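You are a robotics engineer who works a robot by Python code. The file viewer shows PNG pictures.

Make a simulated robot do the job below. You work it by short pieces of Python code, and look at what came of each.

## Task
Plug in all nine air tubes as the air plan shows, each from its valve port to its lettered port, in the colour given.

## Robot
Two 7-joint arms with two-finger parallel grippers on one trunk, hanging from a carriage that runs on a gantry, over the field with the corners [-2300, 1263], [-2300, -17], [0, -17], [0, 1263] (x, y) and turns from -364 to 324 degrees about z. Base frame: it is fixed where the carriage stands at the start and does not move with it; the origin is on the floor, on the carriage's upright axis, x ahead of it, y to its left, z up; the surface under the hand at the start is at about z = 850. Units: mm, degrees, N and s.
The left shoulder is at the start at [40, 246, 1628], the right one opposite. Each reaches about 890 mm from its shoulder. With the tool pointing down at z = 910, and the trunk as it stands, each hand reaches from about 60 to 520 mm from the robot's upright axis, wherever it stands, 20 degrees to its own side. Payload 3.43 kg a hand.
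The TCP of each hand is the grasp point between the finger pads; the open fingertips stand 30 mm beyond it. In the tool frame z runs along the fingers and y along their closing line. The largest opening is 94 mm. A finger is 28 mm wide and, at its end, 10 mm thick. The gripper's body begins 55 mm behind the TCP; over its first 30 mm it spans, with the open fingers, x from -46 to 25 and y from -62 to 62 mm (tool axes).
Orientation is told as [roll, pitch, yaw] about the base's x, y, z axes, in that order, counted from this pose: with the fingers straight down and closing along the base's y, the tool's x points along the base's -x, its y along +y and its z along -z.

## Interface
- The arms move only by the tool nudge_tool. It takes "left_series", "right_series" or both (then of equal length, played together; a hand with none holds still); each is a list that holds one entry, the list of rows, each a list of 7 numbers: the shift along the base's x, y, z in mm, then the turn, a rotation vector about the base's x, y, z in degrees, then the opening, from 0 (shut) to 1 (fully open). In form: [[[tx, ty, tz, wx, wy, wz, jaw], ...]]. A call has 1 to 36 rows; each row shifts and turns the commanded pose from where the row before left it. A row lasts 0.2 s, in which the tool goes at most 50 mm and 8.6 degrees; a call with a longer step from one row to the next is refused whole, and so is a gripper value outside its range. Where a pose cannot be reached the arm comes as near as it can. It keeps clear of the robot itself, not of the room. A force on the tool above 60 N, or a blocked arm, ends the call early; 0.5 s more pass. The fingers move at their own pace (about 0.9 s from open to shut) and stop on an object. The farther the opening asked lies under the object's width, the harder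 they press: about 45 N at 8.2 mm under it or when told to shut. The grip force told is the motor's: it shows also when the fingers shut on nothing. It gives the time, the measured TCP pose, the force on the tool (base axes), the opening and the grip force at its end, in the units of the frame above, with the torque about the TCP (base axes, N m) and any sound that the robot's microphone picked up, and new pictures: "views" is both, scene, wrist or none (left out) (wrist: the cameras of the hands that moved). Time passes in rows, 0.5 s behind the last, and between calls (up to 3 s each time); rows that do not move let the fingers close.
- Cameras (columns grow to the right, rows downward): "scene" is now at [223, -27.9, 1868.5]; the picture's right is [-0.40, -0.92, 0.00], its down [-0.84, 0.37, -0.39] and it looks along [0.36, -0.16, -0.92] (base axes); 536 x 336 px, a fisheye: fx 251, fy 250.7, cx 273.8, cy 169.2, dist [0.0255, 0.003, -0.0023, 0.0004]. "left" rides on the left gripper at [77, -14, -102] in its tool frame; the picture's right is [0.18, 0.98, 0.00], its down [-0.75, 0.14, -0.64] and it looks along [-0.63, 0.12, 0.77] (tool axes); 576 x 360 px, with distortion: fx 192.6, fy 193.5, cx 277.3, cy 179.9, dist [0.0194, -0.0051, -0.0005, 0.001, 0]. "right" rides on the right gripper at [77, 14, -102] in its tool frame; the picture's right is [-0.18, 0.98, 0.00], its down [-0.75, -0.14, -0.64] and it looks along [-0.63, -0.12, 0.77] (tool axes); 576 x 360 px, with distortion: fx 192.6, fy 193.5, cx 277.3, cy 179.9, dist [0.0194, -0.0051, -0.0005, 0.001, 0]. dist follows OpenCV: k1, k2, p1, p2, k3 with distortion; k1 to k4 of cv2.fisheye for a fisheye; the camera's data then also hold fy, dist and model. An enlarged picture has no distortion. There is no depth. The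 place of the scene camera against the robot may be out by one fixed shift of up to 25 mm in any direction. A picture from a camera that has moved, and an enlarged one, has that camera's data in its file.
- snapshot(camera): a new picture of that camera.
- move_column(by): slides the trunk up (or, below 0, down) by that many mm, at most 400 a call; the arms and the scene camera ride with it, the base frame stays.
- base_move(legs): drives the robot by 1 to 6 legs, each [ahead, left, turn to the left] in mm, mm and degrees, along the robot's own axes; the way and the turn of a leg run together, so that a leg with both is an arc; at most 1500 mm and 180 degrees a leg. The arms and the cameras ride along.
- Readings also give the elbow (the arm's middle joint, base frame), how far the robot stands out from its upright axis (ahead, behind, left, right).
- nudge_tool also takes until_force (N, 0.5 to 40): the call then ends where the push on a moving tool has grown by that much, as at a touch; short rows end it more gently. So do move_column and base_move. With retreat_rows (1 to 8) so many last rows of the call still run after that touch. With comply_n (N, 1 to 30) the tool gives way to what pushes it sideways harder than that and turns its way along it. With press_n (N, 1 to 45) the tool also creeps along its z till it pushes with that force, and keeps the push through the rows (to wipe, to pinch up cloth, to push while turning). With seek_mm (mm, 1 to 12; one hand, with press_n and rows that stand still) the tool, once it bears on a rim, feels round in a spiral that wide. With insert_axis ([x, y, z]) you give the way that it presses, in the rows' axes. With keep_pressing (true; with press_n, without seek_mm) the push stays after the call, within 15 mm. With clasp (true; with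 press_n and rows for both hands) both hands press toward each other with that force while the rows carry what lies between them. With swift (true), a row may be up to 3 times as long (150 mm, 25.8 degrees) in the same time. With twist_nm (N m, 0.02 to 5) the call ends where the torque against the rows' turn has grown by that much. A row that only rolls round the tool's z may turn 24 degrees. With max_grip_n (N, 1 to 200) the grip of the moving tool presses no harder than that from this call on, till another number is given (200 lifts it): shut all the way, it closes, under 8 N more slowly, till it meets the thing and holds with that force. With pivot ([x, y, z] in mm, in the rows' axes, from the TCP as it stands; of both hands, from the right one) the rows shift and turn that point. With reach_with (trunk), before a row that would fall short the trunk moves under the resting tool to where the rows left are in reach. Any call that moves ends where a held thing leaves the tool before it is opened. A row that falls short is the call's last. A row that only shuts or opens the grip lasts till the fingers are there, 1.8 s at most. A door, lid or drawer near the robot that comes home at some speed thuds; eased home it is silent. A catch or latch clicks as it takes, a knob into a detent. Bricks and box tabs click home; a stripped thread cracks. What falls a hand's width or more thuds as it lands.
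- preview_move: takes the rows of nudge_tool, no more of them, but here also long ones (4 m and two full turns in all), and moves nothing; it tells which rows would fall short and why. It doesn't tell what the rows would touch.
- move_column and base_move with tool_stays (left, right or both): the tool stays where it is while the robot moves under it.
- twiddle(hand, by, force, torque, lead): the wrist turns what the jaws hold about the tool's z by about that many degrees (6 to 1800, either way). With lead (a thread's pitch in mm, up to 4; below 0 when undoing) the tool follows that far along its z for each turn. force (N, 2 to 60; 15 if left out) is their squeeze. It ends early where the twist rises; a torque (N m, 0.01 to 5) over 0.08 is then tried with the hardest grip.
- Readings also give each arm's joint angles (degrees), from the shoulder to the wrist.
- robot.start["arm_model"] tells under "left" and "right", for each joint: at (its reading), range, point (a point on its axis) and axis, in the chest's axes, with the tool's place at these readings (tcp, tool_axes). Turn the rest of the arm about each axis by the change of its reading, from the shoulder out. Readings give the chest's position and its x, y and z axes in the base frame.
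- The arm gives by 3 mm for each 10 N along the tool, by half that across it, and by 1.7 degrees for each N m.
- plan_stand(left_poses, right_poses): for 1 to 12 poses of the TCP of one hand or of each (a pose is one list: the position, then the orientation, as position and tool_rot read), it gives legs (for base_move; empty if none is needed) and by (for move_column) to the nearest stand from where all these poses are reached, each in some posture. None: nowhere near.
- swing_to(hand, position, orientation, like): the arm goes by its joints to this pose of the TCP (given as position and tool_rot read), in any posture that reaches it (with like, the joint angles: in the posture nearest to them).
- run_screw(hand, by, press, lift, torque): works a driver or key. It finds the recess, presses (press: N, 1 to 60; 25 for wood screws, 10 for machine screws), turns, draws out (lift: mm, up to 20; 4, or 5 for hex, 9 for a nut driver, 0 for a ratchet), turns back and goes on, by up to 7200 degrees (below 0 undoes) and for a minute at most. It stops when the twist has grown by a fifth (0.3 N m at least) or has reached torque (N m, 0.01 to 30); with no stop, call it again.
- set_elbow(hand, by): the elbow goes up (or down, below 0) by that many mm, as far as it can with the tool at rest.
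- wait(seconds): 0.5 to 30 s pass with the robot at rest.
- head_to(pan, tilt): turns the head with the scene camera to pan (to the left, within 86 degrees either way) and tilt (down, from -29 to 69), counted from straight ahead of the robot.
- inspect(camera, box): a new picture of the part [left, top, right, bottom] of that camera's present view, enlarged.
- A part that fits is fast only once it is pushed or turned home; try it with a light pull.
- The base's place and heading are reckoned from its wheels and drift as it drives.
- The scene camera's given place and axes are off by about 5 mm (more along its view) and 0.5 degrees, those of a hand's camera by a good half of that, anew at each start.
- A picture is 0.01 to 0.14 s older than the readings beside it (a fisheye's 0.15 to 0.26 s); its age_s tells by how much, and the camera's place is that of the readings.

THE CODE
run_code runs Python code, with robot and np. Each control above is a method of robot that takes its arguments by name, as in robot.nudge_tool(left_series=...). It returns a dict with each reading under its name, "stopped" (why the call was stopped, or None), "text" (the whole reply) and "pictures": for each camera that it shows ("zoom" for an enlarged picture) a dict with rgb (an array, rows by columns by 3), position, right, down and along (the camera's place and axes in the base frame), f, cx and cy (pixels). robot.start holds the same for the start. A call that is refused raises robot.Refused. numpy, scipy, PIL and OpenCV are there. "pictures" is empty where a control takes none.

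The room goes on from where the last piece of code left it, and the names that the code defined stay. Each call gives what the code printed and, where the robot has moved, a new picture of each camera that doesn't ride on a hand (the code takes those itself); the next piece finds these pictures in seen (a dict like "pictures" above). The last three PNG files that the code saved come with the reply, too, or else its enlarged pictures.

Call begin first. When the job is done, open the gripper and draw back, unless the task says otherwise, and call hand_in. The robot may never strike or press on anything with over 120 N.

Request:
begin()

```text
The code runs in /workdir/runs/start0.
time_s: 0.0
left_position: [582.9, 189.4, 1155.0]
left_tool_rot: [0.0, 0.0, 0.0]
left_contact_force: [0.6, -0.7, 0.7]
left_wrist_torque: [-0.03, -0.01, -0.02]
left_grip_width: 94.0
left_finger_force: 0.1
left_joint angles: [27.2, -2.7, -5.1, 68.3, -0.6, -95.6, 6.4]
left_elbow: [222.6, 225.1, 1342.2]
right_position: [582.5, -307.5, 1213.6]
right_tool_rot: [0.1, 0.0, 0.0]
right_contact_force: [-0.9, 0.6, 0.0]
right_wrist_torque: [-0.01, -0.02, 0.01]
right_grip_width: 93.9
right_finger_force: 0.0
right_joint angles: [31.8, -0.5, 19.4, 71.5, -42.4, -105.7, 24.9]
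right_elbow: [242.4, -256.6, 1356.3]
trunk travel left (down, up): [-781.0, 0.0]
robot x, y, heading: [-0.3, 2.3, 0.3]
stands out: [634.0, 94.0, 306.0, 392.0]
chest position: [0.1, -0.0, 1627.3]
chest axes: [[1.0, 0.0, 0.0], [0.0, 1.0, 0.0], [0.0, 0.0, 1.0]]
head pan, tilt: [-23.7, 67.0]
at 0 s; pictures: scene
```

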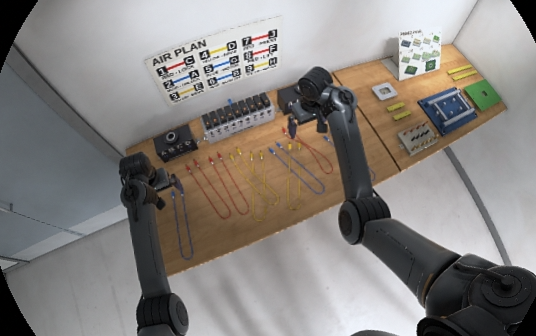

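```python
from PIL import Image
import json
def save(p,name):
    Image.fromarray(p['rgb']).save(name)
print({k:(v if k not in('pictures','arm_model') else '...') for k,v in robot.start.items()})
print(robot.start['arm_model'])
r=robot.inspect(camera='scene',box=[135,10,295,115]); save(r['pictures']['zoom'],'a.png')
print(r['text'])
r=robot.snapshot(camera='left'); save(r['pictures']['left'],'b.png'); print(r['text'])
print({k:v for k,v in r['pictures']['left'].items() if k!='rgb'})
r=robot.snapshot(camera='right'); save(r['pictures']['right'],'c.png')
```

```text
{'stopped': None, 'text': 'time_s: 0.0\nleft_position: [582.9, 189.4, 1155.0]\nleft_tool_rot: [0.0, 0.0, 0.0]\nleft_contact_force: [0.6, -0.7, 0.7]\nleft_wrist_torque: [-0.03, -0.01, -0.02]\nleft_grip_width: 94.0\nleft_finger_force: 0.1\nleft_joint angles: [27.2, -2.7, -5.1, 68.3, -0.6, -95.6, 6.4]\nleft_elbow: [222.6, 225.1, 1342.2]\nright_position: [582.5, -307.5, 1213.6]\nright_tool_rot: [0.1, 0.0, 0.0]\nright_contact_force: [-0.9, 0.6, 0.0]\nright_wrist_torque: [-0.01, -0.02, 0.01]\nright_grip_width: 93.9\nright_finger_force: 0.0\nright_joint angles: [31.8, -0.5, 19.4, 71.5, -42.4, -105.7, 24.9]\nright_elbow: [242.4, -256.6, 1356.3]\ntrunk travel left (down, up): [-781.0, 0.0]\nrobot x, y, heading: [-0.3, 2.3, 0.3]\nstands out: [634.0, 94.0, 306.0, 392.0]\nchest position: [0.1, -0.0, 1627.3]\nchest axes: [[1.0, 0.0, 0.0], [0.0, 1.0, 0.0], [0.0, 0.0, 1.0]]\nhead pan, tilt: [-23.7, 67.0]', 'time_s': 0.0, 'left_position': [582.9, 189.4, 1155.0], 'left_tool_rot': [0.0, 0.0, 0.0], 'left_contact_force': [0.6, -0.7, 0.7], 'left_wrist_torque': [-0.03, -0.01, -0.02], 'left_grip_width': 94.0, 'left_finger_force': 0.1, 'left_joint angles': [27.2, -2.7, -5.1, 68.3, -0.6, -95.6, 6.4], 'left_elbow': [222.6, 225.1, 1342.2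], 'right_position': [582.5, -307.5, 1213.6], 'right_tool_rot': [0.1, 0.0, 0.0], 'right_contact_force': [-0.9, 0.6, 0.0], 'right_wrist_torque': [-0.01, -0.02, 0.01], 'right_grip_width': 93.9, 'right_finger_force': 0.0, 'right_joint angles': [31.8, -0.5, 19.4, 71.5, -42.4, -105.7, 24.9], 'right_elbow': [242.4, -256.6, 1356.3], 'trunk travel left (down, up)': [-781.0, 0.0], 'robot x, y, heading': [-0.3, 2.3, 0.3], 'stands out': [634.0, 94.0, 306.0, 392.0], 'chest position': [0.1, -0.0, 1627.3], 'chest axes': [[1.0, 0.0, 0.0], [0.0, 1.0, 0.0], [0.0, 0.0, 1.0]], 'head pan, tilt': [-23.7, 67.0], 'pictures': '...', 'arm_model': '...'}
{'left': {'at': [27.24, -2.72, -5.14, 68.26, -0.59, -95.63, 6.4], 'range': [[-66.0, 170.0], [-23.0, 147.0], [-147.0, 147.0], [2.0, 144.0], [-84.0, 84.0], [-115.0, 115.0], [-172.0, 172.0]], 'point': [[40.0, 173.2, 0.0], [40.0, 246.2, 0.0], [86.5, 241.4, -90.2], [222.5, 227.3, -286.5], [505.8, 198.4, -289.9], [583.1, 189.8, -282.2], [583.1, 189.7, -337.2]], 'axis': [[0.0, -1.0, 0.0], [0.8891, 0.0, 0.4577], [-0.4572, 0.0475, 0.8881], [-0.1014, -0.9948, 0.001], [-0.0974, 0.011, 0.9952], [-0.1115, -0.9938, 0.0], [0.0, 0.0, 1.0]], 'slides': [False, False, False, False, False, False, False], 'tcp': [583.1, 189.7, -472.2], 'tool_axes': [[-1.0, 0.0, 0.0], [0.0, 1.0, 0.0], [0.0, 0.0, -1.0]]}, 'right': {'at': [31.84, -0.52, 19.42, 71.51, -42.38, -105.71, 24.88], 'range': [[-66.0, 170.0], [-23.0, 147.0], [-147.0, 147.0], [2.0, 144.0], [-84.0, 84.0], [-115.0, 115.0], [-172.0, 172.0]], 'point': [[40.0, -173.2, 0.0], [40.0, -246.2, 0.0], [93.6, -245.3, -86.3], [243.8, -253.5, -272.3], [514.4, -338.4, -245.8], [582.6, -306.7, -224.6], [582.6, -306.7, -279.6]], 'axis': [[0.0, -1.0, 0.0], [-0.8495, 0.0, -0.5276], [0.5276, 0.009, -0.8495], [-0.2779, -0.9431, -0.1826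], [0.2458, 0.114, -0.9626], [0.4207, -0.9072, 0.0], [0.0001, 0.0, -1.0]], 'slides': [False, False, False, False, False, False, False], 'tcp': [582.6, -306.7, -414.6], 'tool_axes': [[-1.0, 0.0, -0.0001], [0.0, 1.0, 0.0], [0.0001, 0.0, -1.0]]}}
2.63 times; it has an f, cx and cy of its own
taken
{'position': array([ 505.8,  173.7, 1257.3]), 'right': array([-1.839e-01,  9.829e-01,  7.000e-04]), 'down': array([0.7532, 0.1405, 0.6427]), 'along': array([ 0.6316,  0.1187, -0.7661]), 'f': 192.6, 'cx': 277.3, 'cy': 179.9, 'fy': 193.5, 'dist': array([ 0.0194, -0.0051, -0.0005,  0.001 ,  0.    ]), 'model': 'radial', 'age_s': 0.018}
at 0 s; pictures: a.png, b.png, c.png
```

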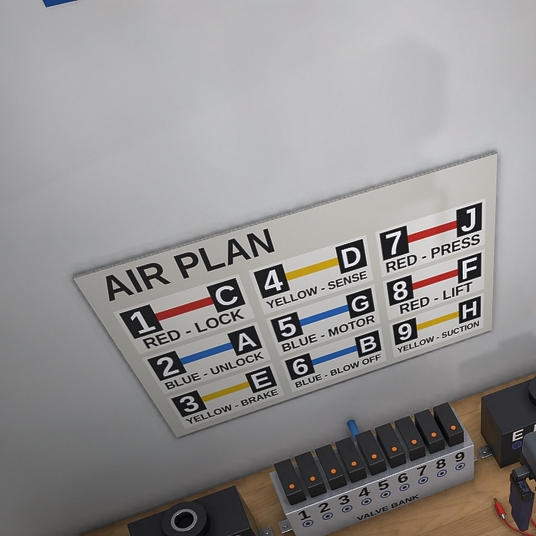

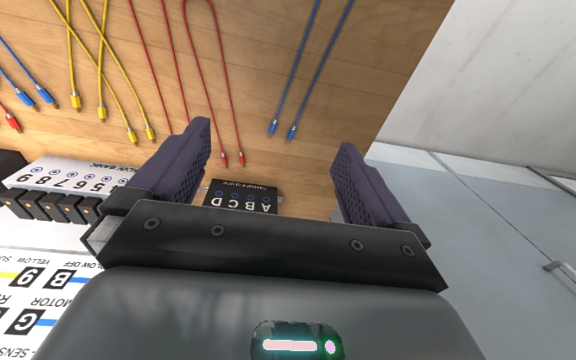

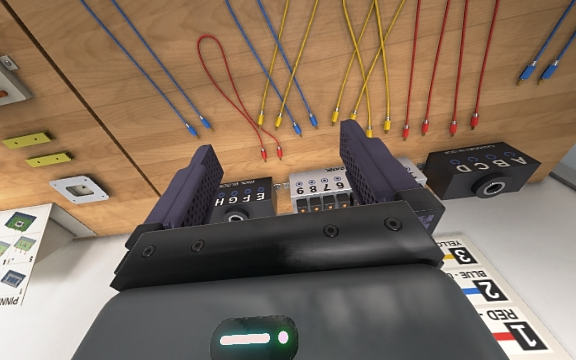

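```python
r=robot.inspect(camera='scene',box=[140,80,290,175]); save(r['pictures']['zoom'],'a.png')
r=robot.inspect(camera='scene',box=[160,120,390,270]); save(r['pictures']['zoom'],'b.png')
r=robot.inspect(camera='right',box=[180,100,340,230]); save(r['pictures']['zoom'],'c.png')
print({k:v for k,v in r['pictures']['zoom'].items() if k!='rgb'})
```

```text
{'position': array([ 505.6, -292.4, 1315.5]), 'right': array([ 1.835e-01,  9.830e-01, -6.000e-04]), 'down': array([ 0.7538, -0.1404,  0.642 ]), 'along': array([ 0.631 , -0.1182, -0.7667]), 'f': 534.6, 'cx': 335.8, 'cy': 219.9, 'age_s': 0.015}
at 0 s; pictures: a.png, b.png, c.png
```

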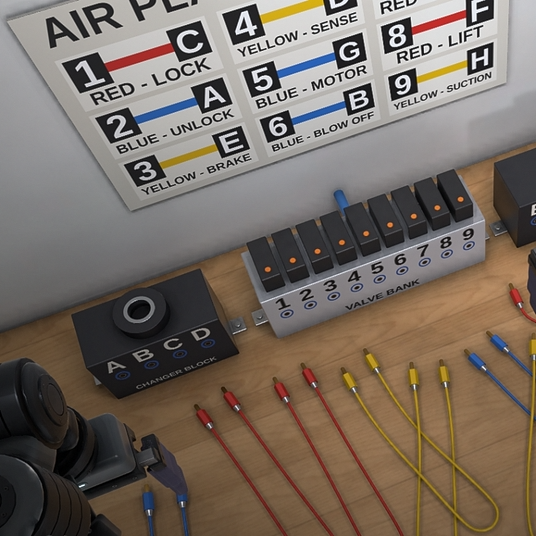

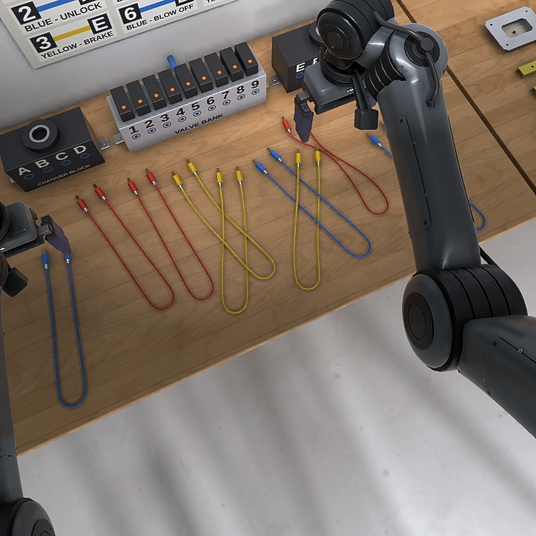

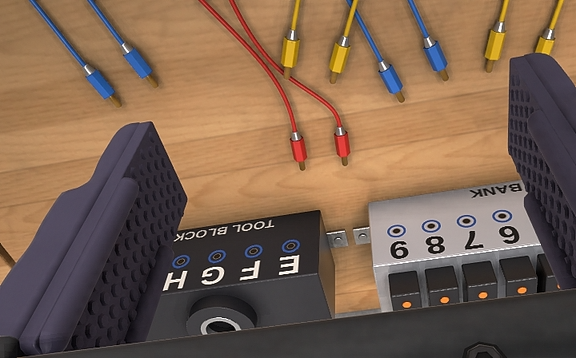

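```python
import cv2
from scipy.spatial.transform import Rotation as Rot
np.set_printoptions(precision=1,suppress=True,linewidth=160)
def Kmat(p): return np.array([[p['f'],0,p['cx']],[0,p.get('fy',p['f']),p['cy']],[0,0,1.]])
def camR(p):
    M=np.array([p['right'],p['down'],p['along']],float)
    U,_,Vt=np.linalg.svd(M); return U@Vt
def ray(p,uv):
    uv=np.array(uv,float).reshape(-1,1,2)
    if 'dist' in p and p.get('model')=='fisheye':
        n=cv2.fisheye.undistortPoints(uv,Kmat(p),np.array(p['dist'],float))
    elif 'dist' in p:
        n=cv2.undistortPoints(uv,Kmat(p),np.array(p['dist'],float))
    else:
        n=cv2.undistortPoints(uv,Kmat(p),None)
    n=n.reshape(-1,2); d=np.c_[n,np.ones(len(n))]@camR(p)
    d/=np.linalg.norm(d,axis=1)[:,None]
    return d[0] if len(d)==1 else d
def proj(p,X):
    X=np.array(X,float).reshape(-1,3); c=(X-np.array(p['position']))@camR(p).T
    z=np.zeros(3)
    if 'dist' in p and p.get('model')=='fisheye':
        uv,_=cv2.fisheye.projectPoints(c.reshape(-1,1,3),z,z,Kmat(p),np.array(p['dist'],float))
    else:
        uv,_=cv2.projectPoints(c.reshape(-1,1,3),z,z,Kmat(p),np.array(p['dist'],float) if 'dist' in p else None)
    uv=uv.reshape(-1,2); return uv[0] if len(uv)==1 else uv
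def onplane(p,uv,val,ax=2):
    d=np.atleast_2d(ray(p,uv)); o=np.array(p['position'],float)
    X=o+d*((val-o[ax])/d[:,ax])[:,None]
    return X[0] if len(X)==1 else X
def tri(obs):
    A=np.zeros((3,3));b=np.zeros(3)
    for p,uv in obs:
        d=ray(p,uv);M=np.eye(3)-np.outer(d,d);A+=M;b+=M@np.array(p['position'])
    X=np.linalg.solve(A,b)
    res=[np.linalg.norm(np.cross(ray(p,uv),X-np.array(p['position']))) for p,uv in obs]
    return X,np.array(res)
L0=robot.snapshot(camera='left')['pictures']['left'];R0=robot.snapshot(camera='right')['pictures']['right']
S0=robot.snapshot(camera='scene')['pictures']['scene']
print(S0['model'],S0['position'])
Z=r['pictures']['zoom']
print('9',tri([(Z,(396,230)),(L0,(36,171))]))
print('6',tri([(Z,(502,216)),(L0,(86,175))]))
print('red',tri([(R0,(474,121)),(L0,(241,160))]))
print(onplane(S0,[(190,257),(225,217),(376,179),(166,276),(400,172),(122,152)],850))
```

```text
fisheye [ 223.   -27.9 1868.5]
9 (array([ 858.4, -297.7,  916.6]), array([0.6, 0.6]))
6 (array([ 853.2, -196.1,  918.6]), array([2.7, 2.7]))
red (array([783.4, 135.5, 864.4]), array([0.3, 0.3]))
[[ 397.9  270.3  850. ]
 [ 501.6   71.9  850. ]
 [ 386.1 -609.2  850. ]
 [ 357.6  399.7  850. ]
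 [ 363.7 -745.4  850. ]
 [1020.7  476.5  850. ]]
at 0 s; pictures: none, as the robot has not moved
```

```python
def show(r,keys=None):
    for k in ['stopped','left_position','left_tool_rot','left_contact_force','left_grip_width','left_elbow','left_joint angles','right_position','right_tool_rot','right_contact_force','right_grip_width','right_elbow','right_joint angles','robot x, y, heading','chest position','time_s']:
        if keys is None or any(k.startswith(q) for q in keys) or k=='stopped': print(k,r.get(k),end='; ')
    print()
r=robot.move_column(by=-200,tool_stays='both'); print(r['text'])
r=robot.head_to(pan=-10,tilt=55); 
S1=r['pictures']['scene']
r=robot.inspect(camera='scene',box=[130,60,430,300]); save(r['pictures']['zoom'],'a.png')
```

```text
time_s: 0.7
left_position: [582.9, 189.4, 1155.0]
left_tool_rot: [0.0, 0.0, 0.0]
left_contact_force: [0.5, 0.2, 0.3]
left_wrist_torque: [-0.01, 0.0, 0.03]
left_grip_width: 94.0
left_finger_force: 0.0
left_joint angles: [27.2, -2.7, -5.1, 68.3, -0.6, -95.6, 6.4]
left_elbow: [219.6, 226.5, 1342.6]
right_position: [582.5, -307.5, 1213.5]
right_tool_rot: [0.1, 0.0, 0.0]
right_contact_force: [0.2, 0.5, -0.1]
right_wrist_torque: [0.0, -0.01, 0.0]
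right_grip_width: 93.9
right_finger_force: 0.0
right_joint angles: [31.8, -0.5, 19.4, 71.5, -42.4, -105.7, 24.9]
right_elbow: [242.4, -256.6, 1356.3]
right hand out of reach, approached as far as the arm can: row 1
trunk travel left (down, up): [-779.0, 2.0]
robot x, y, heading: [-0.3, 2.3, 0.3]
stands out: [634.0, 94.0, 306.0, 392.0]
chest position: [0.1, -0.0, 1627.3]
chest axes: [[1.0, 0.0, 0.0], [0.0, 1.0, 0.0], [0.0, 0.0, 1.0]]
head pan, tilt: [-23.7, 67.0]
at 2 s; pictures: scene, a.png
```

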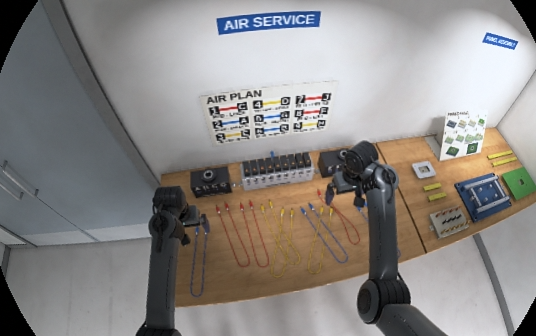

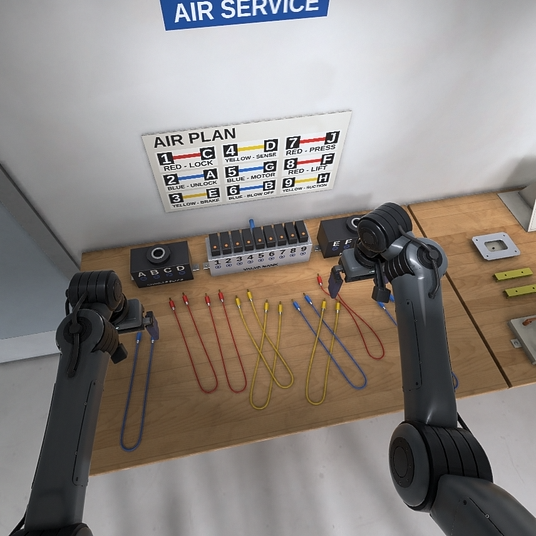

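```python
from scipy.optimize import least_squares
AM=robot.start['arm_model']
R00=np.diag([-1.,1,-1])
def rpy2R(rpy): return Rot.from_euler('xyz',rpy,degrees=True).as_matrix()@R00
def R2rpy(R): return Rot.from_matrix(R@R00.T).as_euler('xyz',degrees=True)
def fk(hand,q):
    m=AM[hand]; T=np.eye(4); pts=[]
    for i in range(7):
        a=np.array(m['axis'][i]);a=a/np.linalg.norm(a);p=np.array(m['point'][i])
        pts.append(T[:3,:3]@p+T[:3,3])
        Ri=Rot.from_rotvec(a*np.radians(q[i]-m['at'][i])).as_matrix()
        Ti=np.eye(4);Ti[:3,:3]=Ri;Ti[:3,3]=p-Ri@p
        T=T@Ti
    return T[:3,:3]@np.array(m['tcp'])+T[:3,3], T[:3,:3]@np.array(m['tool_axes']).T, np.array(pts)
def ik(hand,pos,R,chest=(0,0,1627.3),head=0,q0=None):
    m=AM[hand];lo,hi=np.array(m['range']).T
    Rc=Rot.from_euler('z',head,degrees=True).as_matrix()
    p=Rc.T@(np.array(pos)-np.array(chest));Rr=Rc.T@R
    q0=np.clip(np.array(m['at'] if q0 is None else q0),lo+4,hi-4)
    def f(q):
        P,RR,_=fk(hand,q)
        return np.r_[P-p,Rot.from_matrix(RR@Rr.T).as_rotvec()*300,(q-q0)*0.01]
    s=least_squares(f,q0,bounds=(lo+3,hi-3))
    return s.x,np.linalg.norm(s.fun[:6]),fk(hand,s.x)[2]@Rc.T+np.array(chest)
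for hand in ['left','right']:
    pts=np.array(AM[hand]['point']);print(np.linalg.norm(np.diff(pts,axis=0),axis=1))
for pitch in [0,15,30,45]:
  for head in [0,30,60]:
    for cz in [1400,1250,1150]:
        out=[]
        for y in [0,-300,-550]:
            q,e,pts=ik('right',[830,y,917],rpy2R([0,-pitch,0]),(0,0,cz),head)
            out.append('%5.1f'%e)
        print(pitch,head,cz,out,q)
```

```text
[ 73.  101.6 239.2 284.8  78.2  55. ]
[ 73.  101.6 239.2 284.8  78.1  55. ]
0 0 1400 ['152.6', '123.2', '168.3'] [ 62.6  18.8   9.5  10.2   0.  -59.6 -21.1]
0 0 1250 ['117.0', ' 86.9', '133.1'] [ 73.3  20.2   6.   10.2   0.  -71.8 -21.1]
0 0 1150 ['106.7', ' 76.4', '122.8'] [ 80.8  20.8   3.3  10.2   0.  -79.4 -21.1]
0 30 1400 [' 48.2', ' 33.2', ' 98.0'] [ 45.8  48.9  36.2  10.2   0.  -64.  -28. ]
0 30 1250 ['  9.5', '  0.0', ' 61.0'] [ 61.2  54.5  24.1  10.2   0.  -77.9 -28. ]
0 30 1150 ['  0.0', '  0.0', ' 50.3'] [ 74.   56.9  13.5  10.2   0.  -86.5 -28. ]
0 60 1400 ['  0.0', '  0.0', ' 92.6'] [-14.5  61.6 106.4  10.2   0.  -64.4 -37.8]
0 60 1250 ['  0.0', '  0.0', ' 55.4'] [-24.6  72.  115.8  10.2   0.  -78.4 -37.8]
0 60 1150 [' 40.1', ' 16.3', ' 44.7'] [-41.4  78.4 132.   10.2   0.1 -87.  -37.8]
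15 0 1400 ['120.2', ' 88.5', '137.0'] [ 61.   18.9  17.4  10.2   0.  -48.7 -25.5]
15 0 1250 [' 80.6', ' 48.0', ' 97.8'] [ 72.   20.6  12.9  10.2   0.  -60.9 -24.2]
15 0 1150 [' 68.4', ' 35.8', ' 85.7'] [ 79.8  21.4   9.8  10.2   0.  -68.8 -23.4]
15 30 1400 [' 13.5', '  0.0', ' 67.4'] [ 43.5  48.6  47.9  10.2   0.  -53.2 -34.3]
15 30 1250 ['  0.0', '  0.0', ' 26.6'] [ 58.9  54.9  34.6  10.2   0.  -67.5 -32.4]
15 30 1150 ['  0.0', '  0.0', ' 14.5'] [ 72.4  57.8  22.9  10.2   0.  -76.5 -31.2]
15 60 1400 ['  0.0', '  0.0', ' 65.5'] [-15.5  60.2 120.   10.2   0.  -54.9 -45.7]
15 60 1250 ['  0.0', '  0.0', ' 25.0'] [-27.   70.6 129.1  10.2   0.  -69.3 -43.3]
15 60 1150 ['  0.0', '  0.0', ' 12.9'] [-43.1  76.8 144.   10.9   0.2 -78.6 -41.9]
30 0 1400 [' 94.2', ' 60.0', '112.2'] [ 59.2  18.5  29.7  10.2   0.1 -37.5 -34.6]
30 0 1250 [' 48.6', ' 13.1', ' 67.2'] [ 70.2  20.7  22.8  10.2   0.  -49.5 -30.5]
30 0 1150 [' 33.5', '  0.0', ' 52.2'] [ 78.3  21.8  18.3  10.2   0.  -57.5 -28.2]
30 30 1400 ['  0.0', '  0.0', ' 43.5'] [ 41.2  47.6  65.   10.2   0.  -42.5 -46.4]
30 30 1250 ['  0.0', '  0.0', '  0.0'] [ 48.5  54.3  46.8  16.9 -15.2 -58.7 -23.5]
30 30 1150 ['  0.0', '  0.0', '  0.0'] [ 49.2  55.2  45.3  31.1 -30.2 -72.5  -7.1]
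30 60 1400 ['  0.0', '  0.0', ' 45.5'] [-15.7  58.5 138.   10.2   0.  -46.5 -59.2]
30 60 1250 ['  0.0', '  0.0', '  0.1'] [-25.   66.9 139.5  14.2  -4.9 -62.4 -47.6]
30 60 1150 ['  0.0', '  0.0', '  0.0'] [-18.8  66.  131.6  33.8 -16.7 -79.1 -33.2]
45 0 1400 [' 77.3', ' 41.1', ' 96.1'] [ 57.9  17.4  52.6  10.2   0.  -27.4 -54.6]
45 0 1250 [' 23.8', '  0.0', ' 43.9'] [ 68.2  20.3  39.1  10.2   0.  -37.9 -43.3]
45 0 1150 ['  4.1', '  0.0', ' 24.4'] [ 76.2  21.8  31.5  10.2   0.  -45.8 -37.7]
45 30 1400 ['  0.0', '  0.0', ' 29.4'] [ 39.8  46.3  92.3  10.2   0.  -34.2 -69.4]
45 30 1250 ['  0.0', '  0.0', '  0.0'] [ 30.6  48.5  57.3  34.4 -34.7 -47.3  -5.8]
45 30 1150 ['  0.0', '  0.0', '  0.0'] [ 36.2  48.5  59.7  46.2 -40.7 -62.6  -0.8]
45 60 1400 ['  0.0', '  0.0', ' 38.0'] [-16.   53.7 144.   12.8 -15.3 -39.7 -54.9]
45 60 1250 ['  0.0', '  0.0', '  0.0'] [-17.9  56.1 136.3  29.6 -31.5 -56.2 -29.5]
45 60 1150 ['  0.0', '  0.0', '  0.0'] [ -9.   59.7 134.6  45.2 -31.8 -73.  -28. ]
at 2 s; pictures: none, as the robot has not moved
```

```python
ST={}
def upd(r):
    for k,v in r.items():
        if k not in('pictures','text'): ST[k]=v
    return r
upd(r if 'left_position' in r else robot.wait(seconds=0.5))
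JAW={'left':1.0,'right':1.0}
def pose(h): return np.array(ST[h+'_position'],float),rpy2R(ST[h+'_tool_rot'])
def rows_to(h,p0,R0,p1,R1,jaw,step=30,astep=6,n=None):
    d=np.array(p1,float)-p0; w=Rot.from_matrix(R1@R0.T).as_rotvec(degrees=True)
    if n is None: n=int(max(1,np.ceil(np.linalg.norm(d)/step),np.ceil(np.linalg.norm(w)/astep)))
    return [[*map(float,d/n),*map(float,w/n),float(jaw)] for _ in range(n)]
def nudge(h,rows,**kw):
    r=robot.nudge_tool(**{h+'_series':[rows]},**kw); upd(r)
    extra=[l for l in r['text'].split('\n') if not any(l.startswith(k) for k in ['time_s','left_','right_','trunk travel','robot x','stands out','chest','head pan'])]
    if extra: print('  >>',extra)
    return r
def goto(h,pos=None,rpy=None,jaw=None,step=30,astep=6,R=None,**kw):
    p0,R0=pose(h)
    if jaw is not None: JAW[h]=jaw
    p1=p0 if pos is None else np.array(pos,float)
    R1=R if R is not None else (R0 if rpy is None else rpy2R(rpy))
    rows=rows_to(h,p0,R0,p1,R1,JAW[h],step,astep)
    while rows:
        r=nudge(h,rows[:36],**kw); rows=rows[36:]
        if r['stopped']: print('STOPPED',r['stopped']);break
    return r
r=goto('right',[600,-300,1130],[0,-25,0]); show(r,['right'])
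r=goto('left',[600,150,1130],[0,-25,0]); show(r,['left'])
r=upd(robot.move_column(by=-250,tool_stays='both')); print(r['text'])
L1=robot.snapshot(camera='left')['pictures']['left'];R1=robot.snapshot(camera='right')['pictures']['right']
save(L1,'a.png');save(R1,'b.png')
```

```text
>> ["right joints allow a turn about the tool's z of: [140.0, -310.0]"]
stopped None; right_position [599.5, -300.4, 1128.0]; right_tool_rot [-0.1, -25.1, -0.2]; right_contact_force [-0.7, 0.2, -0.6]; right_grip_width 93.9; right_elbow [164.9, -319.4, 1321.5]; right_joint angles [17.0, 13.0, -1.8, 76.0, -30.0, -64.2, 31.2]; 
  >> ["left joints allow a turn about the tool's z of: [330.0, -50.0]"]
stopped None; left_position [601.1, 149.4, 1132.5]; left_tool_rot [-0.1, -25.0, 0.2]; left_contact_force [-1.1, 0.3, -0.4]; left_grip_width 94.0; left_elbow [166.9, 239.9, 1313.3]; left_joint angles [17.4, 0.4, -16.4, 76.8, 4.7, -69.3, 12.0]; 
time_s: 8.9
left_position: [601.3, 150.3, 1133.0]
left_tool_rot: [-0.1, -24.9, 0.1]
left_contact_force: [0.9, 1.0, -0.5]
left_wrist_torque: [-0.03, -0.01, 0.01]
left_grip_width: 94.0
left_finger_force: 0.0
left_joint angles: [25.5, 0.6, -15.5, 98.2, 5.3, -98.5, 10.4]
left_elbow: [214.2, 239.0, 1138.2]
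right_position: [601.1, -298.8, 1129.3]
right_tool_rot: [-0.1, -25.1, -0.2]
right_contact_force: [-0.6, 0.5, -0.4]
right_wrist_torque: [0.01, 0.01, -0.01]
right_grip_width: 93.9
right_finger_force: 0.0
right_joint angles: [28.5, -6.7, 23.6, 96.2, -48.9, -100.0, 25.2]
right_elbow: [226.3, -217.4, 1145.7]
right hand out of reach, approached as far as the arm can: row 1
trunk travel left (down, up): [-583.0, 198.0]
robot x, y, heading: [-0.4, 2.3, 0.3]
stands out: [627.0, 94.0, 306.0, 385.0]
chest position: [-0.4, -1.0, 1431.3]
chest axes: [[1.0, 0.0, 0.0001], [0.0, 1.0, 0.0], [-0.0001, 0.0, 1.0]]
head pan, tilt: [-9.9, 55.0]
at 9 s; pictures: scene, a.png, b.png
```

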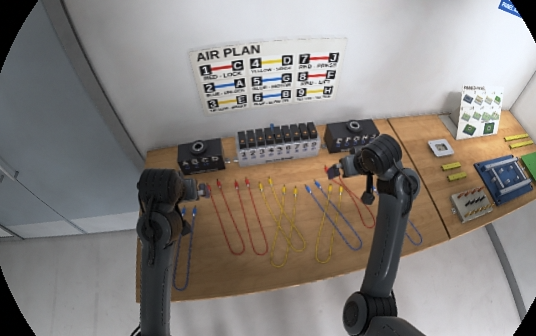

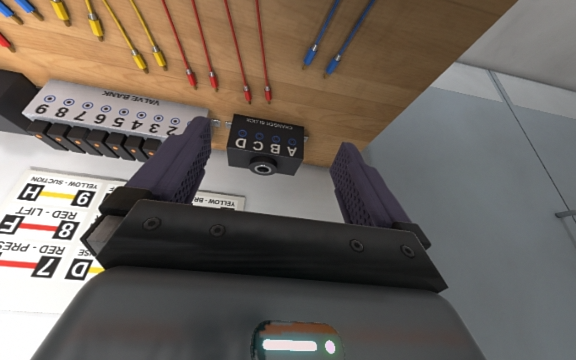

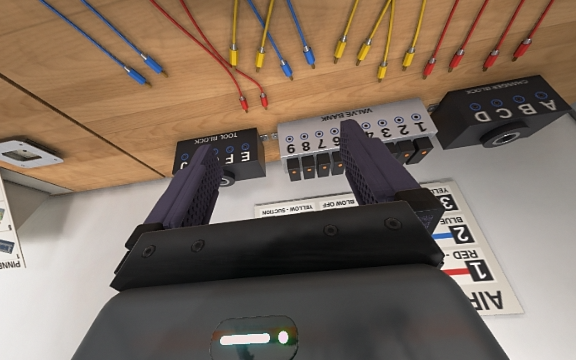

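```python
def zoom(cam,box): return robot.inspect(camera=cam,box=[int(b) for b in box])['pictures']['zoom']
def ortho(ps,x0,x1,y0,y1,z=855,s=1.0,grid=50):
    # picture: up=+x, left=+y
    xs=np.arange(x1,x0,-1/s);ys=np.arange(y1,y0,-1/s)
    XX,YY=np.meshgrid(xs,ys,indexing='ij');P=np.stack([XX,YY,np.full_like(XX,z)],-1).reshape(-1,3)
    out=np.zeros((len(xs),len(ys),3),np.uint8);best=np.full(XX.shape,-1e9)
    for p in ps:
        uv=proj(p,P).reshape(XX.shape+(2,)).astype(np.float32);H,W=p['rgb'].shape[:2]
        im=cv2.remap(p['rgb'],uv[...,0],uv[...,1],cv2.INTER_CUBIC)
        m=np.minimum(np.minimum(uv[...,0],W-1-uv[...,0]),np.minimum(uv[...,1],H-1-uv[...,1]))
        ok=(m>0)&(m>best)&(((P-p['position'])@np.array(p['along'])).reshape(XX.shape)>0)
        out[ok]=im[ok];best[ok]=m[ok]
    if grid:
        for x in range(int(np.ceil(x0/grid))*grid,int(x1),grid):
            v=int((x1-x)*s);cv2.line(out,(0,v),(8,v),(255,255,255),1);cv2.putText(out,str(x),(10,v+4),0,0.4,(255,255,255),1)
        for y in range(int(np.ceil(y0/grid))*grid,int(y1),grid):
            u=int((y1-y)*s);cv2.line(out,(u,0),(u,8),(255,255,255),1);cv2.putText(out,str(y),(u-14,20),0,0.4,(255,255,255),1)
    return out
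ps=[zoom('scene',[u,v,u+110,v+110]) for u in (150,240,330) for v in (110,200)]
Image.fromarray(ortho(ps,330,950,-720,380,s=1.2)).save('a.png')
ZL=zoom('left',[200,70,330,180]);save(ZL,'b.png')
ZR=zoom('right',[160,60,360,185]);save(ZR,'c.png')
```

```text
at 9 s; pictures: a.png, b.png, c.png
```

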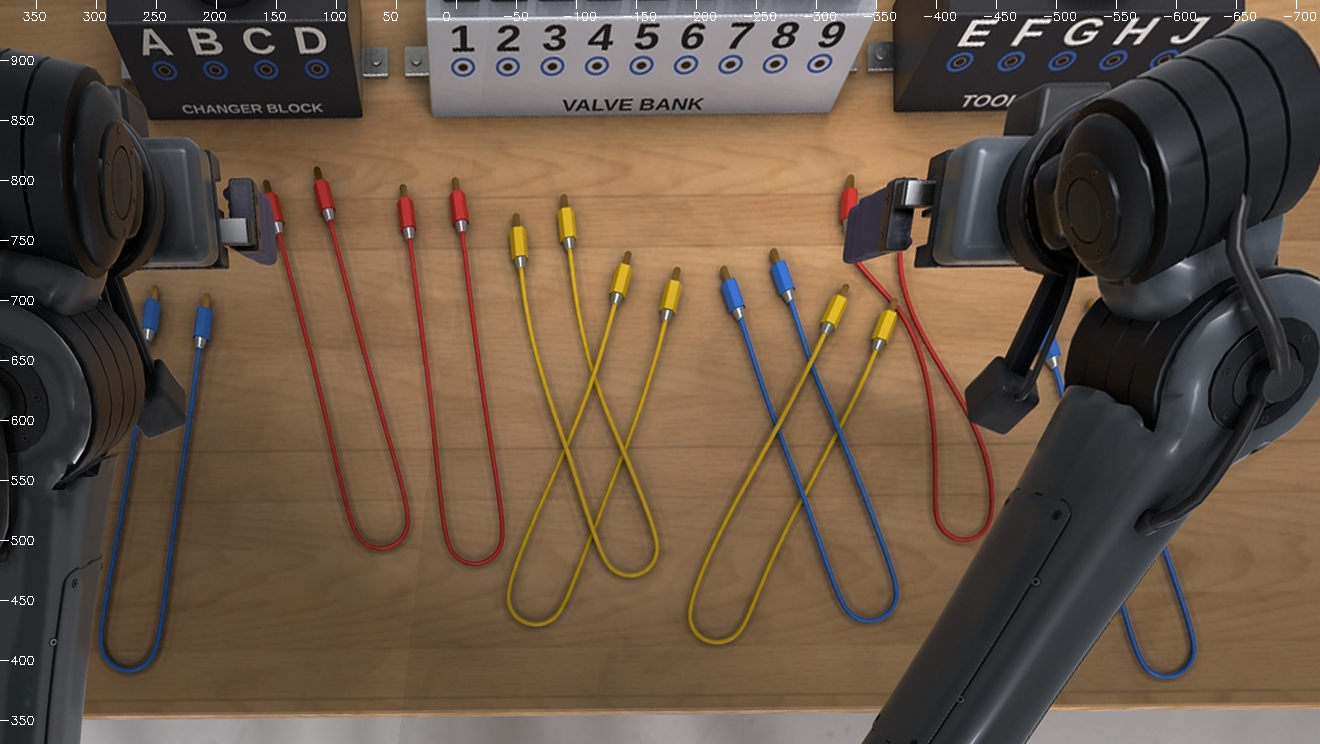

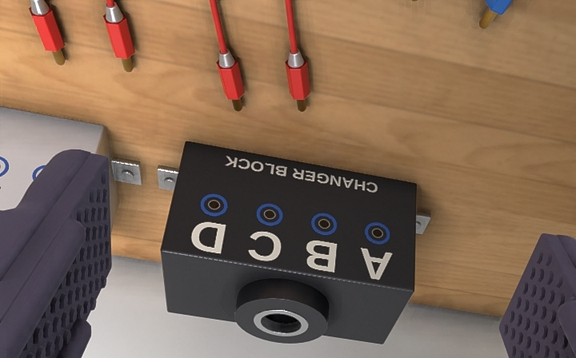

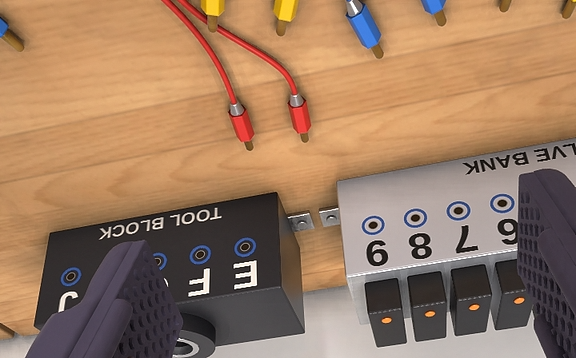

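```python
import time
p=zoom('scene',[255,170,365,280]);save(p,'a.png')
ims=[]
for pan,tilt in [(80,35),(-80,35)]:
    r=upd(robot.head_to(pan=pan,tilt=tilt)); ims.append(r['pictures']['scene']['rgb'])
Image.fromarray(np.hstack(ims)).save('b.png')
r=upd(robot.head_to(pan=-10,tilt=55))
p=zoom('right',[215,30,330,120]);save(p,'c.png')
```

```text
at 16 s; pictures: scene, a.png, b.png, c.png
```

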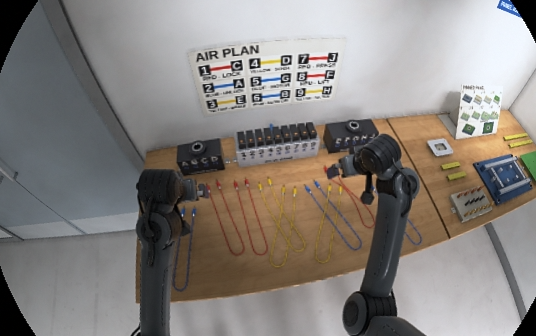

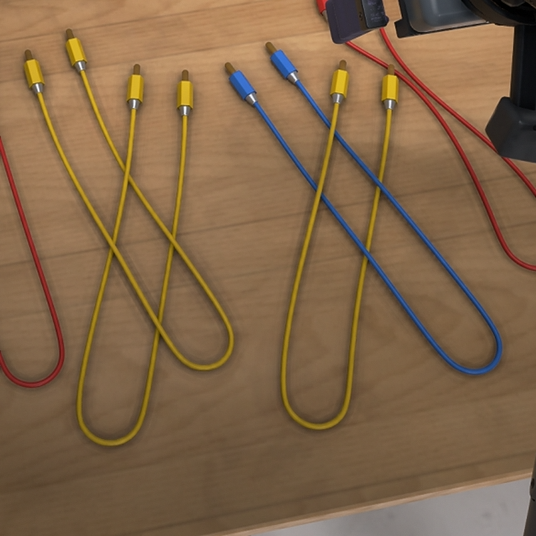

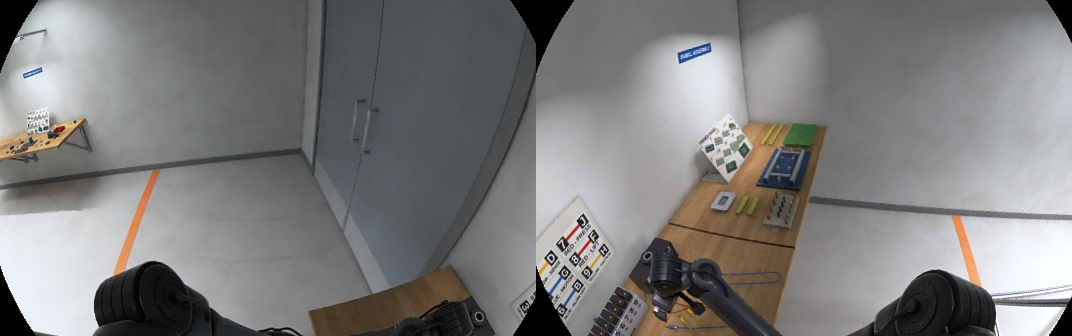

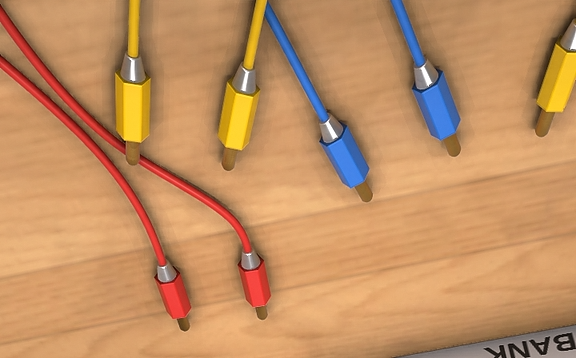

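```python
r=goto('left',[420,280,1200],[0,-45,0]); show(r,['left'])
r=goto('right',[650,-330,1110],[0,-22,0]); show(r,['right'])
r=upd(robot.base_move(legs=[[0,0,42]],tool_stays='right')); print(r['text'])
r=upd(robot.move_column(by=-150,tool_stays='right')); print(r['text'])
r=upd(robot.head_to(pan=-52,tilt=48))
```

```text
>> ['left hand out of reach, approached as far as the arm can: row 8 (row 8: joint 4 at its end (1 is at the shoulder); short by 12.0 mm and 1.0 degrees)', "left joints allow a turn about the tool's z of: [100.0, -190.0]"]
stopped None; left_position [430.6, 272.4, 1196.9]; left_tool_rot [0.0, -44.3, 0.0]; left_contact_force [0.4, 0.6, 0.0]; left_grip_width 94.0; left_elbow [33.6, 224.8, 1091.0]; left_joint angles [-6.0, -3.9, 4.0, 144.0, 9.1, -93.7, -14.6]; 
  >> ["right joints allow a turn about the tool's z of: [250.0, -230.0]"]
stopped None; right_position [647.5, -330.4, 1108.5]; right_tool_rot [-0.1, -21.9, 0.4]; right_contact_force [0.1, -0.4, 0.5]; right_grip_width 93.9; right_elbow [257.6, -269.4, 1170.7]; right_joint angles [35.3, 1.9, 20.0, 79.3, -45.6, -93.7, 25.2]; 
time_s: 21.3
left_position: [342.6, 377.4, 1197.0]
left_tool_rot: [0.0, -44.2, 15.4]
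left_contact_force: [0.9, 0.2, 0.3]
left_wrist_torque: [-0.02, 0.0, 0.02]
left_grip_width: 94.0
left_finger_force: 0.1
left_joint angles: [-5.8, -3.7, 4.0, 143.8, 9.1, -93.7, -14.4]
left_elbow: [-22.2, 230.3, 1090.7]
right_position: [651.4, -324.0, 1108.0]
right_tool_rot: [0.1, -21.9, 0.9]
right_contact_force: [0.4, -0.6, -0.4]
right_wrist_torque: [-0.01, 0.03, -0.03]
right_grip_width: 93.9
right_finger_force: 0.1
right_joint angles: [29.2, 1.6, 43.5, 94.4, -46.7, -101.0, 15.9]
right_elbow: [290.0, -205.6, 1144.8]
trunk travel left (down, up): [-583.0, 198.0]
robot x, y, heading: [3.7, -2.5, 15.1]
stands out: [579.0, 94.0, 335.0, 550.0]
chest position: [-0.5, -0.9, 1431.3]
chest axes: [[0.9642, 0.2651, 0.0], [-0.2651, 0.9642, 0.0001], [0.0, -0.0001, 1.0]]
head pan, tilt: [-10.0, 55.0]
cut short: leg 1
time_s: 22.1
left_position: [344.2, 379.2, 1193.1]
left_tool_rot: [0.0, -44.2, 15.3]
left_contact_force: [-0.6, -0.5, 0.3]
left_wrist_torque: [0.02, 0.0, 0.0]
left_grip_width: 94.0
left_finger_force: 0.1
left_joint angles: [-5.8, -3.8, 4.0, 143.9, 8.9, -93.8, -14.3]
left_elbow: [-22.4, 230.8, 1084.9]
right_position: [651.6, -324.1, 1108.4]
right_tool_rot: [0.1, -22.2, 1.0]
right_contact_force: [-0.3, 0.6, 0.2]
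right_wrist_torque: [-0.01, 0.0, -0.01]
right_grip_width: 93.9
right_finger_force: 0.0
right_joint angles: [29.9, 1.4, 43.9, 94.8, -47.0, -101.9, 15.7]
right_elbow: [291.8, -205.4, 1140.3]
right hand out of reach, approached as far as the arm can: row 1
trunk travel left (down, up): [-577.0, 204.0]
robot x, y, heading: [3.7, -2.5, 15.0]
stands out: [579.0, 94.0, 335.0, 550.0]
chest position: [-0.0, 0.0, 1423.2]
chest axes: [[0.9643, 0.2647, 0.0001], [-0.2647, 0.9643, 0.0001], [0.0, -0.0001, 1.0]]
head pan, tilt: [-10.0, 55.0]
at 24 s; pictures: scene
```

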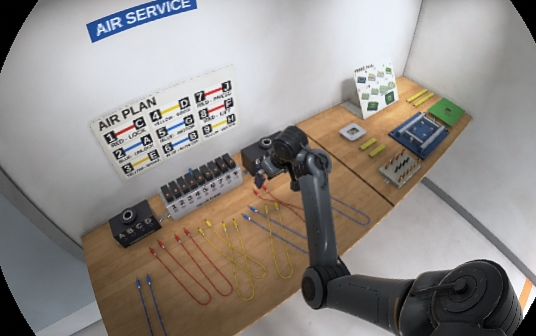

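```python
r=goto('right',[740,-330,1040],[0,-25,0]); show(r,['right'])
r=upd(robot.base_move(legs=[[0,0,27]],tool_stays='right')); print(r['text'][-300:]); show(r)
r=upd(robot.move_column(by=-100,tool_stays='right')); print(r['text'][-400:]); show(r)
save(robot.snapshot(camera='right')['pictures']['right'],'a.png')
```

```text
>> ["right joints allow a turn about the tool's z of: [330.0, -270.0]"]
stopped None; right_position [737.9, -334.3, 1041.8]; right_tool_rot [0.0, -25.2, -0.2]; right_contact_force [0.2, 0.5, 0.1]; right_grip_width 93.9; right_elbow [312.1, -291.1, 1162.1]; right_joint angles [30.3, 17.9, 24.9, 68.9, -35.7, -76.7, 22.2]; 
[357.2, -190.6, 1128.5]
trunk travel left (down, up): [-577.0, 204.0]
robot x, y, heading: [-0.5, -0.4, 42.2]
stands out: [463.0, 94.0, 335.0, 803.0]
chest position: [-0.1, -0.1, 1423.3]
chest axes: [[0.7388, 0.6739, -0.0001], [-0.6739, 0.7388, 0.0], [0.0, 0.0001, 1.0]]
head pan, tilt: [-51.9, 48.0]
stopped None; left_position [134.3, 493.0, 1192.6]; left_tool_rot [0.0, -44.3, 42.5]; left_contact_force [-0.1, 0.3, -0.1]; left_grip_width 94.0; left_elbow [-124.3, 192.1, 1083.7]; left_joint angles [-5.8, -3.8, 4.0, 143.8, 8.9, -93.8, -14.3]; right_position [738.2, -333.8, 1041.9]; right_tool_rot [0.1, -25.1, -0.1]; right_contact_force [-0.4, -0.2, -0.3]; right_grip_width 93.9; right_elbow [357.2, -190.6, 1128.5]; right_joint angles [16.5, 18.8, 74.6, 85.9, -48.2, -86.2, 13.9]; robot x, y, heading [-0.5, -0.4, 42.2]; chest position [-0.1, -0.1, 1423.3]; time_s 29.4; 
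51.5, -100.3, 9.7]
right_elbow: [402.2, -157.0, 1079.7]
right hand out of reach, approached as far as the arm can: row 1
trunk travel left (down, up): [-502.0, 279.0]
robot x, y, heading: [-0.5, -0.4, 42.2]
stands out: [463.0, 94.0, 335.0, 803.0]
chest position: [-1.0, -0.5, 1349.2]
chest axes: [[0.7388, 0.6739, 0.0001], [-0.6739, 0.7388, 0.0001], [0.0, -0.0001, 1.0]]
head pan, tilt: [-51.9, 48.0]
stopped None; left_position [134.8, 493.8, 1119.1]; left_tool_rot [0.1, -44.2, 42.5]; left_contact_force [0.1, 0.4, 0.9]; left_grip_width 94.0; left_elbow [-126.3, 192.5, 1009.8]; left_joint angles [-5.8, -3.8, 4.0, 143.9, 8.9, -93.8, -14.3]; right_position [738.2, -334.1, 1042.5]; right_tool_rot [0.1, -25.1, -0.1]; right_contact_force [0.2, -0.1, 0.1]; right_grip_width 93.9; right_elbow [402.2, -157.0, 1079.7]; right_joint angles [28.0, 19.4, 78.5, 92.1, -51.5, -100.3, 9.7]; robot x, y, heading [-0.5, -0.4, 42.2]; chest position [-1.0, -0.5, 1349.2]; time_s 31.3;
at 31 s; pictures: scene, a.png
```

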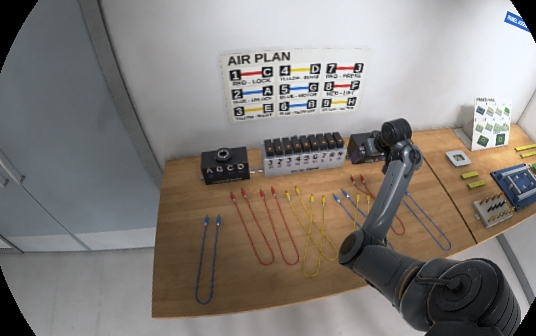

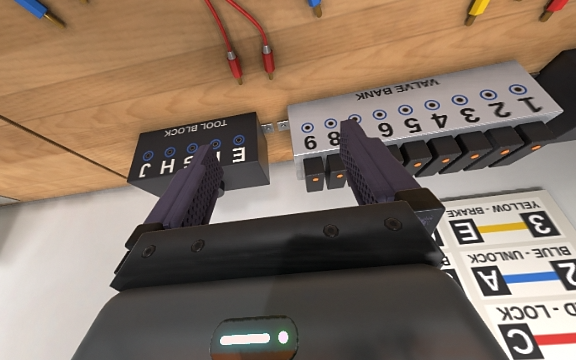

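```python
R2=robot.snapshot(camera='right')['pictures']['right']
print('9',tri([(R2,(307,127.5)),(Z,(396,230)),(ZR,(373,225))]))
print('E',tri([(R2,(238.5,139.5)),(Z,(290,246)),(ZR,(245,246))]))
print('J',tri([(R2,(148,155.5)),(ZR,(71,277))]))
print('1',tri([(R2,(518,90)),(R1,(415,118))]))
print('A',tri([(ZL,(377,233)),(R1,(542,95))]))
print('D',tri([(ZL,(214,205)),(R1,(475,107))]))
save(zoom('right',[240,90,336,150]),'a.png')
save(zoom('right',[205,35,301,95]),'b.png')
save(zoom('right',[290,100,430,200]),'c.png')
```

```text
9 (array([ 862.3, -297.2,  910. ]), array([2. , 1.1, 0.9]))
E (array([ 875.1, -410.2,  899. ]), array([2. , 0.8, 1.6]))
J (array([ 875.9, -575.1,  899.7]), array([1.8, 1.8]))
1 (array([855.7, -28.2, 916.2]), array([1.5, 1.5]))
A (array([859.9, 210.7, 910. ]), array([2., 2.]))
D (array([861.2,  92.1, 909.6]), array([2.4, 2.4]))
at 31 s; pictures: a.png, b.png, c.png
```

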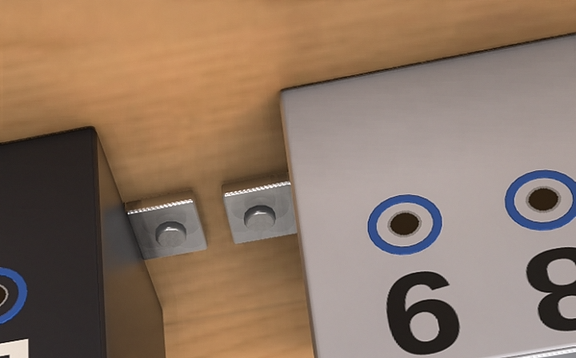

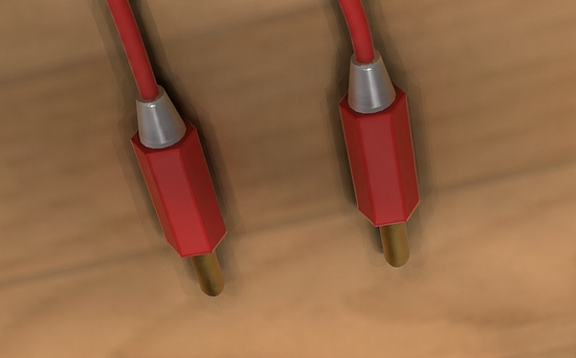

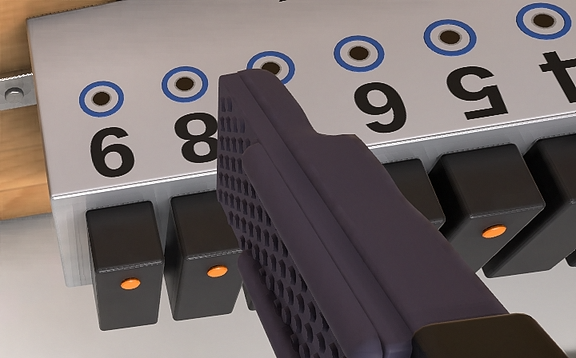

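```python
np.set_printoptions(precision=2,suppress=True,linewidth=160)
PORT={}
for i in range(9): PORT[str(i+1)]=np.array([860,-27-33.8*i,911.])
for i,k in enumerate('ABCD'): PORT[k]=np.array([860,211-40*i,910.])
for i,k in enumerate('EFGHJ'): PORT[k]=np.array([862,-405-40*i,908.])
def zoom_at(cam,p,X,half_mm=25,minw=60):
    uv=proj(p,X);dist=np.linalg.norm(np.array(X)-p['position']);H,W=p['rgb'].shape[:2]
    if not(6<uv[0]<W-6 and 6<uv[1]<H-6) or (np.array(X)-p['position'])@np.array(p['along'])<20: return None
    h=max(minw/2*H/W,half_mm*p['f']/dist);w=h*W/H
    b=[max(0,uv[0]-w),max(0,uv[1]-h),min(W,uv[0]+w),min(H,uv[1]+h)]
    return zoom(cam,b)
def rectx(p,P,half=17,s=8):
    g=np.arange(-half,half,1/s)
    YY,ZZ=np.meshgrid(P[1]-g,P[2]-g)
    X=np.stack([np.full_like(YY,P[0]),YY,ZZ],-1)
    uv=proj(p,X.reshape(-1,3)).reshape(YY.shape+(2,)).astype(np.float32)
    return cv2.remap(p['rgb'],uv[...,0],uv[...,1],cv2.INTER_LINEAR),X
def find_ring(p,P,half=17,s=8):
    im,X=rectx(p,P,half,s);f=im.astype(float)
    bl=(f[...,2]-f[...,0])/(f.sum(-1)+40)
    bl=cv2.GaussianBlur(bl,(0,0),1.5)
    m=(bl>max(0.09,0.5*np.percentile(bl,98))).astype(np.uint8)
    n,lab,stt,cen=cv2.connectedComponentsWithStats(m)
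    if n<2: return None,im
    k=1+np.argmax(stt[1:,4]); v,u=np.nonzero(lab==k)
    if len(u)<20*s*s*0.5: return None,im
    A=np.c_[2*u,2*v,np.ones(len(u))];c=np.linalg.lstsq(A,u**2.+v**2.,rcond=None)[0]
    rad=np.sqrt(c[2]+c[0]**2+c[1]**2)/s
    ang=np.arctan2(v-c[1],u-c[0]);cov=len(np.unique((ang*18/np.pi//1)))/36
    sd=np.std(np.hypot(u-c[0],v-c[1]))/s
    Q=np.array([P[0],P[1]+half-c[0]/s,P[2]+half-c[1]/s])
    return dict(Q=Q,rad=rad,cov=cov,sd=sd),im
OBS=[]
def observe(h='right',names=None):
    p=robot.snapshot(camera=h)['pictures'][h];got=[]
    for k in (names or PORT):
        if np.linalg.norm(PORT[k]-p['position'])>400: continue
        z=zoom_at(h,p,PORT[k])
        if z is None: continue
        d,im=find_ring(z,PORT[k])
        if d and d['cov']>0.99 and 5.5<d['rad']<9 and d['sd']<1.1:
            v=d['Q']-z['position'];c=camR(z)@v
            OBS.append(dict(k=k,n=c/np.linalg.norm(c),pos=np.array(z['position']),R=camR(z),t=ST['time_s'],Q=d['Q'],rad=d['rad'],dist=np.linalg.norm(v)));got.append(k+str(np.round(d['Q'][1:],1))+'r%.1f'%d['rad'])
    print(' '.join(got))
observe()
for pos,rpy in [([740,-450,1010],[0,-25,0]),([770,-480,975],[0,-20,0]),([700,-400,985],[0,-25,-20]),([760,-300,975],[0,-20,15]),([700,-200,1000],[0,-20,0])]:
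    r=goto('right',pos,rpy); upd(robot.wait(seconds=0.5)); print(ST['right_position'],ST['right_tool_rot'],ST['right_joint angles']); observe()
```

```text
2[-55.8 909.8]r8.2 3[-90.1 909.9]r8.2 4[-124.4  910. ]r8.2 5[-158.6  910. ]r8.2 6[-192.9  910.1]r8.2 8[-261.2  910.1]r8.2 9[-295.5  910.2]r8.2 E[-403.7  908.8]r8.3 G[-482.4  909. ]r8.3 H[-521.8  909. ]r8.3 J[-561.1  909. ]r8.2
  >> ["right joints allow a turn about the tool's z of: [360.0, -260.0]"]
[739.8, -449.6, 1011.5] [0.0, -25.0, -0.1] [20.3, 32.0, 86.9, 74.9, -49.9, -90.6, 2.2]
5[-163.1  909.2]r8.2 6[-197.3  909.3]r8.2 7[-231.6  909.4]r8.2 8[-265.8  909.6]r8.2 9[-300.   909.7]r8.2 E[-407.3  908.6]r8.3 F[-446.8  908.8]r8.3 G[-486.3  908.9]r8.3 H[-525.8  909. ]r8.3
  >> ["right joints allow a turn about the tool's z of: [360.0, -260.0]"]
[770.0, -478.8, 971.9] [0.0, -20.0, 0.0] [14.1, 42.1, 79.1, 55.0, -41.1, -80.8, 1.2]
6[-200.1  910.6]r8.1 7[-234.1  910.8]r8.1 8[-268.1  910.8]r8.1 9[-302.1  911. ]r8.1 F[-447.5  910.1]r8.2 G[-486.7  910.2]r8.2 H[-525.9  910.4]r8.2
  >> ["right joints allow a turn about the tool's z of: [250.0, -240.0]"]
[699.6, -397.5, 986.7] [0.0, -24.8, -20.0] [10.9, 18.3, 76.7, 93.5, -36.3, -89.7, 20.0]
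5[-160.7  908.1]r8.2 6[-195.   908.2]r8.2 7[-229.3  908.3]r8.2 8[-263.6  908.3]r8.2 9[-297.9  908.4]r8.2 E[-406.2  907.6]r8.3 F[-445.7  907.7]r8.3 G[-485.2  907.8]r8.3 H[-524.7  907.9]r8.3 J[-564.2  908. ]r8.3
  >> ["right joints allow a turn about the tool's z of: [280.0, -200.0]"]
[760.2, -302.4, 971.7] [-0.1, -20.1, 14.9] [24.1, 21.6, 73.7, 78.5, -48.6, -93.1, -0.5]
1[-27. 910.]r8.1 2[-61.  910.2]r8.1 3[-94.8 910.2]r8.1 7[-230.4  910.7]r8.1 8[-264.2  910.8]r8.1 9[-298.1  910.9]r8.1 F[-444.4  910.2]r8.2 G[-483.4  910.3]r8.2 H[-522.4  910.4]r8.2 J[-561.5  910.6]r8.2
  >> ["right joints allow a turn about the tool's z of: [230.0, 0.0]"]
[700.5, -201.0, 1001.8] [-0.2, -20.0, 0.4] [20.8, 5.7, 63.4, 102.9, -45.0, -102.0, 20.0]
1[-19.9 908.8]r8.2 4[-123.1  908.9]r8.2 5[-157.4  909. ]r8.2 6[-191.7  909. ]r8.2 7[-226.1  909.1]r8.2 8[-260.5  909.2]r8.2 9[-294.9  909.2]r8.2
at 40 s; pictures: scene, 130_zoom.png, 131_zoom.png, 132_zoom.png
```

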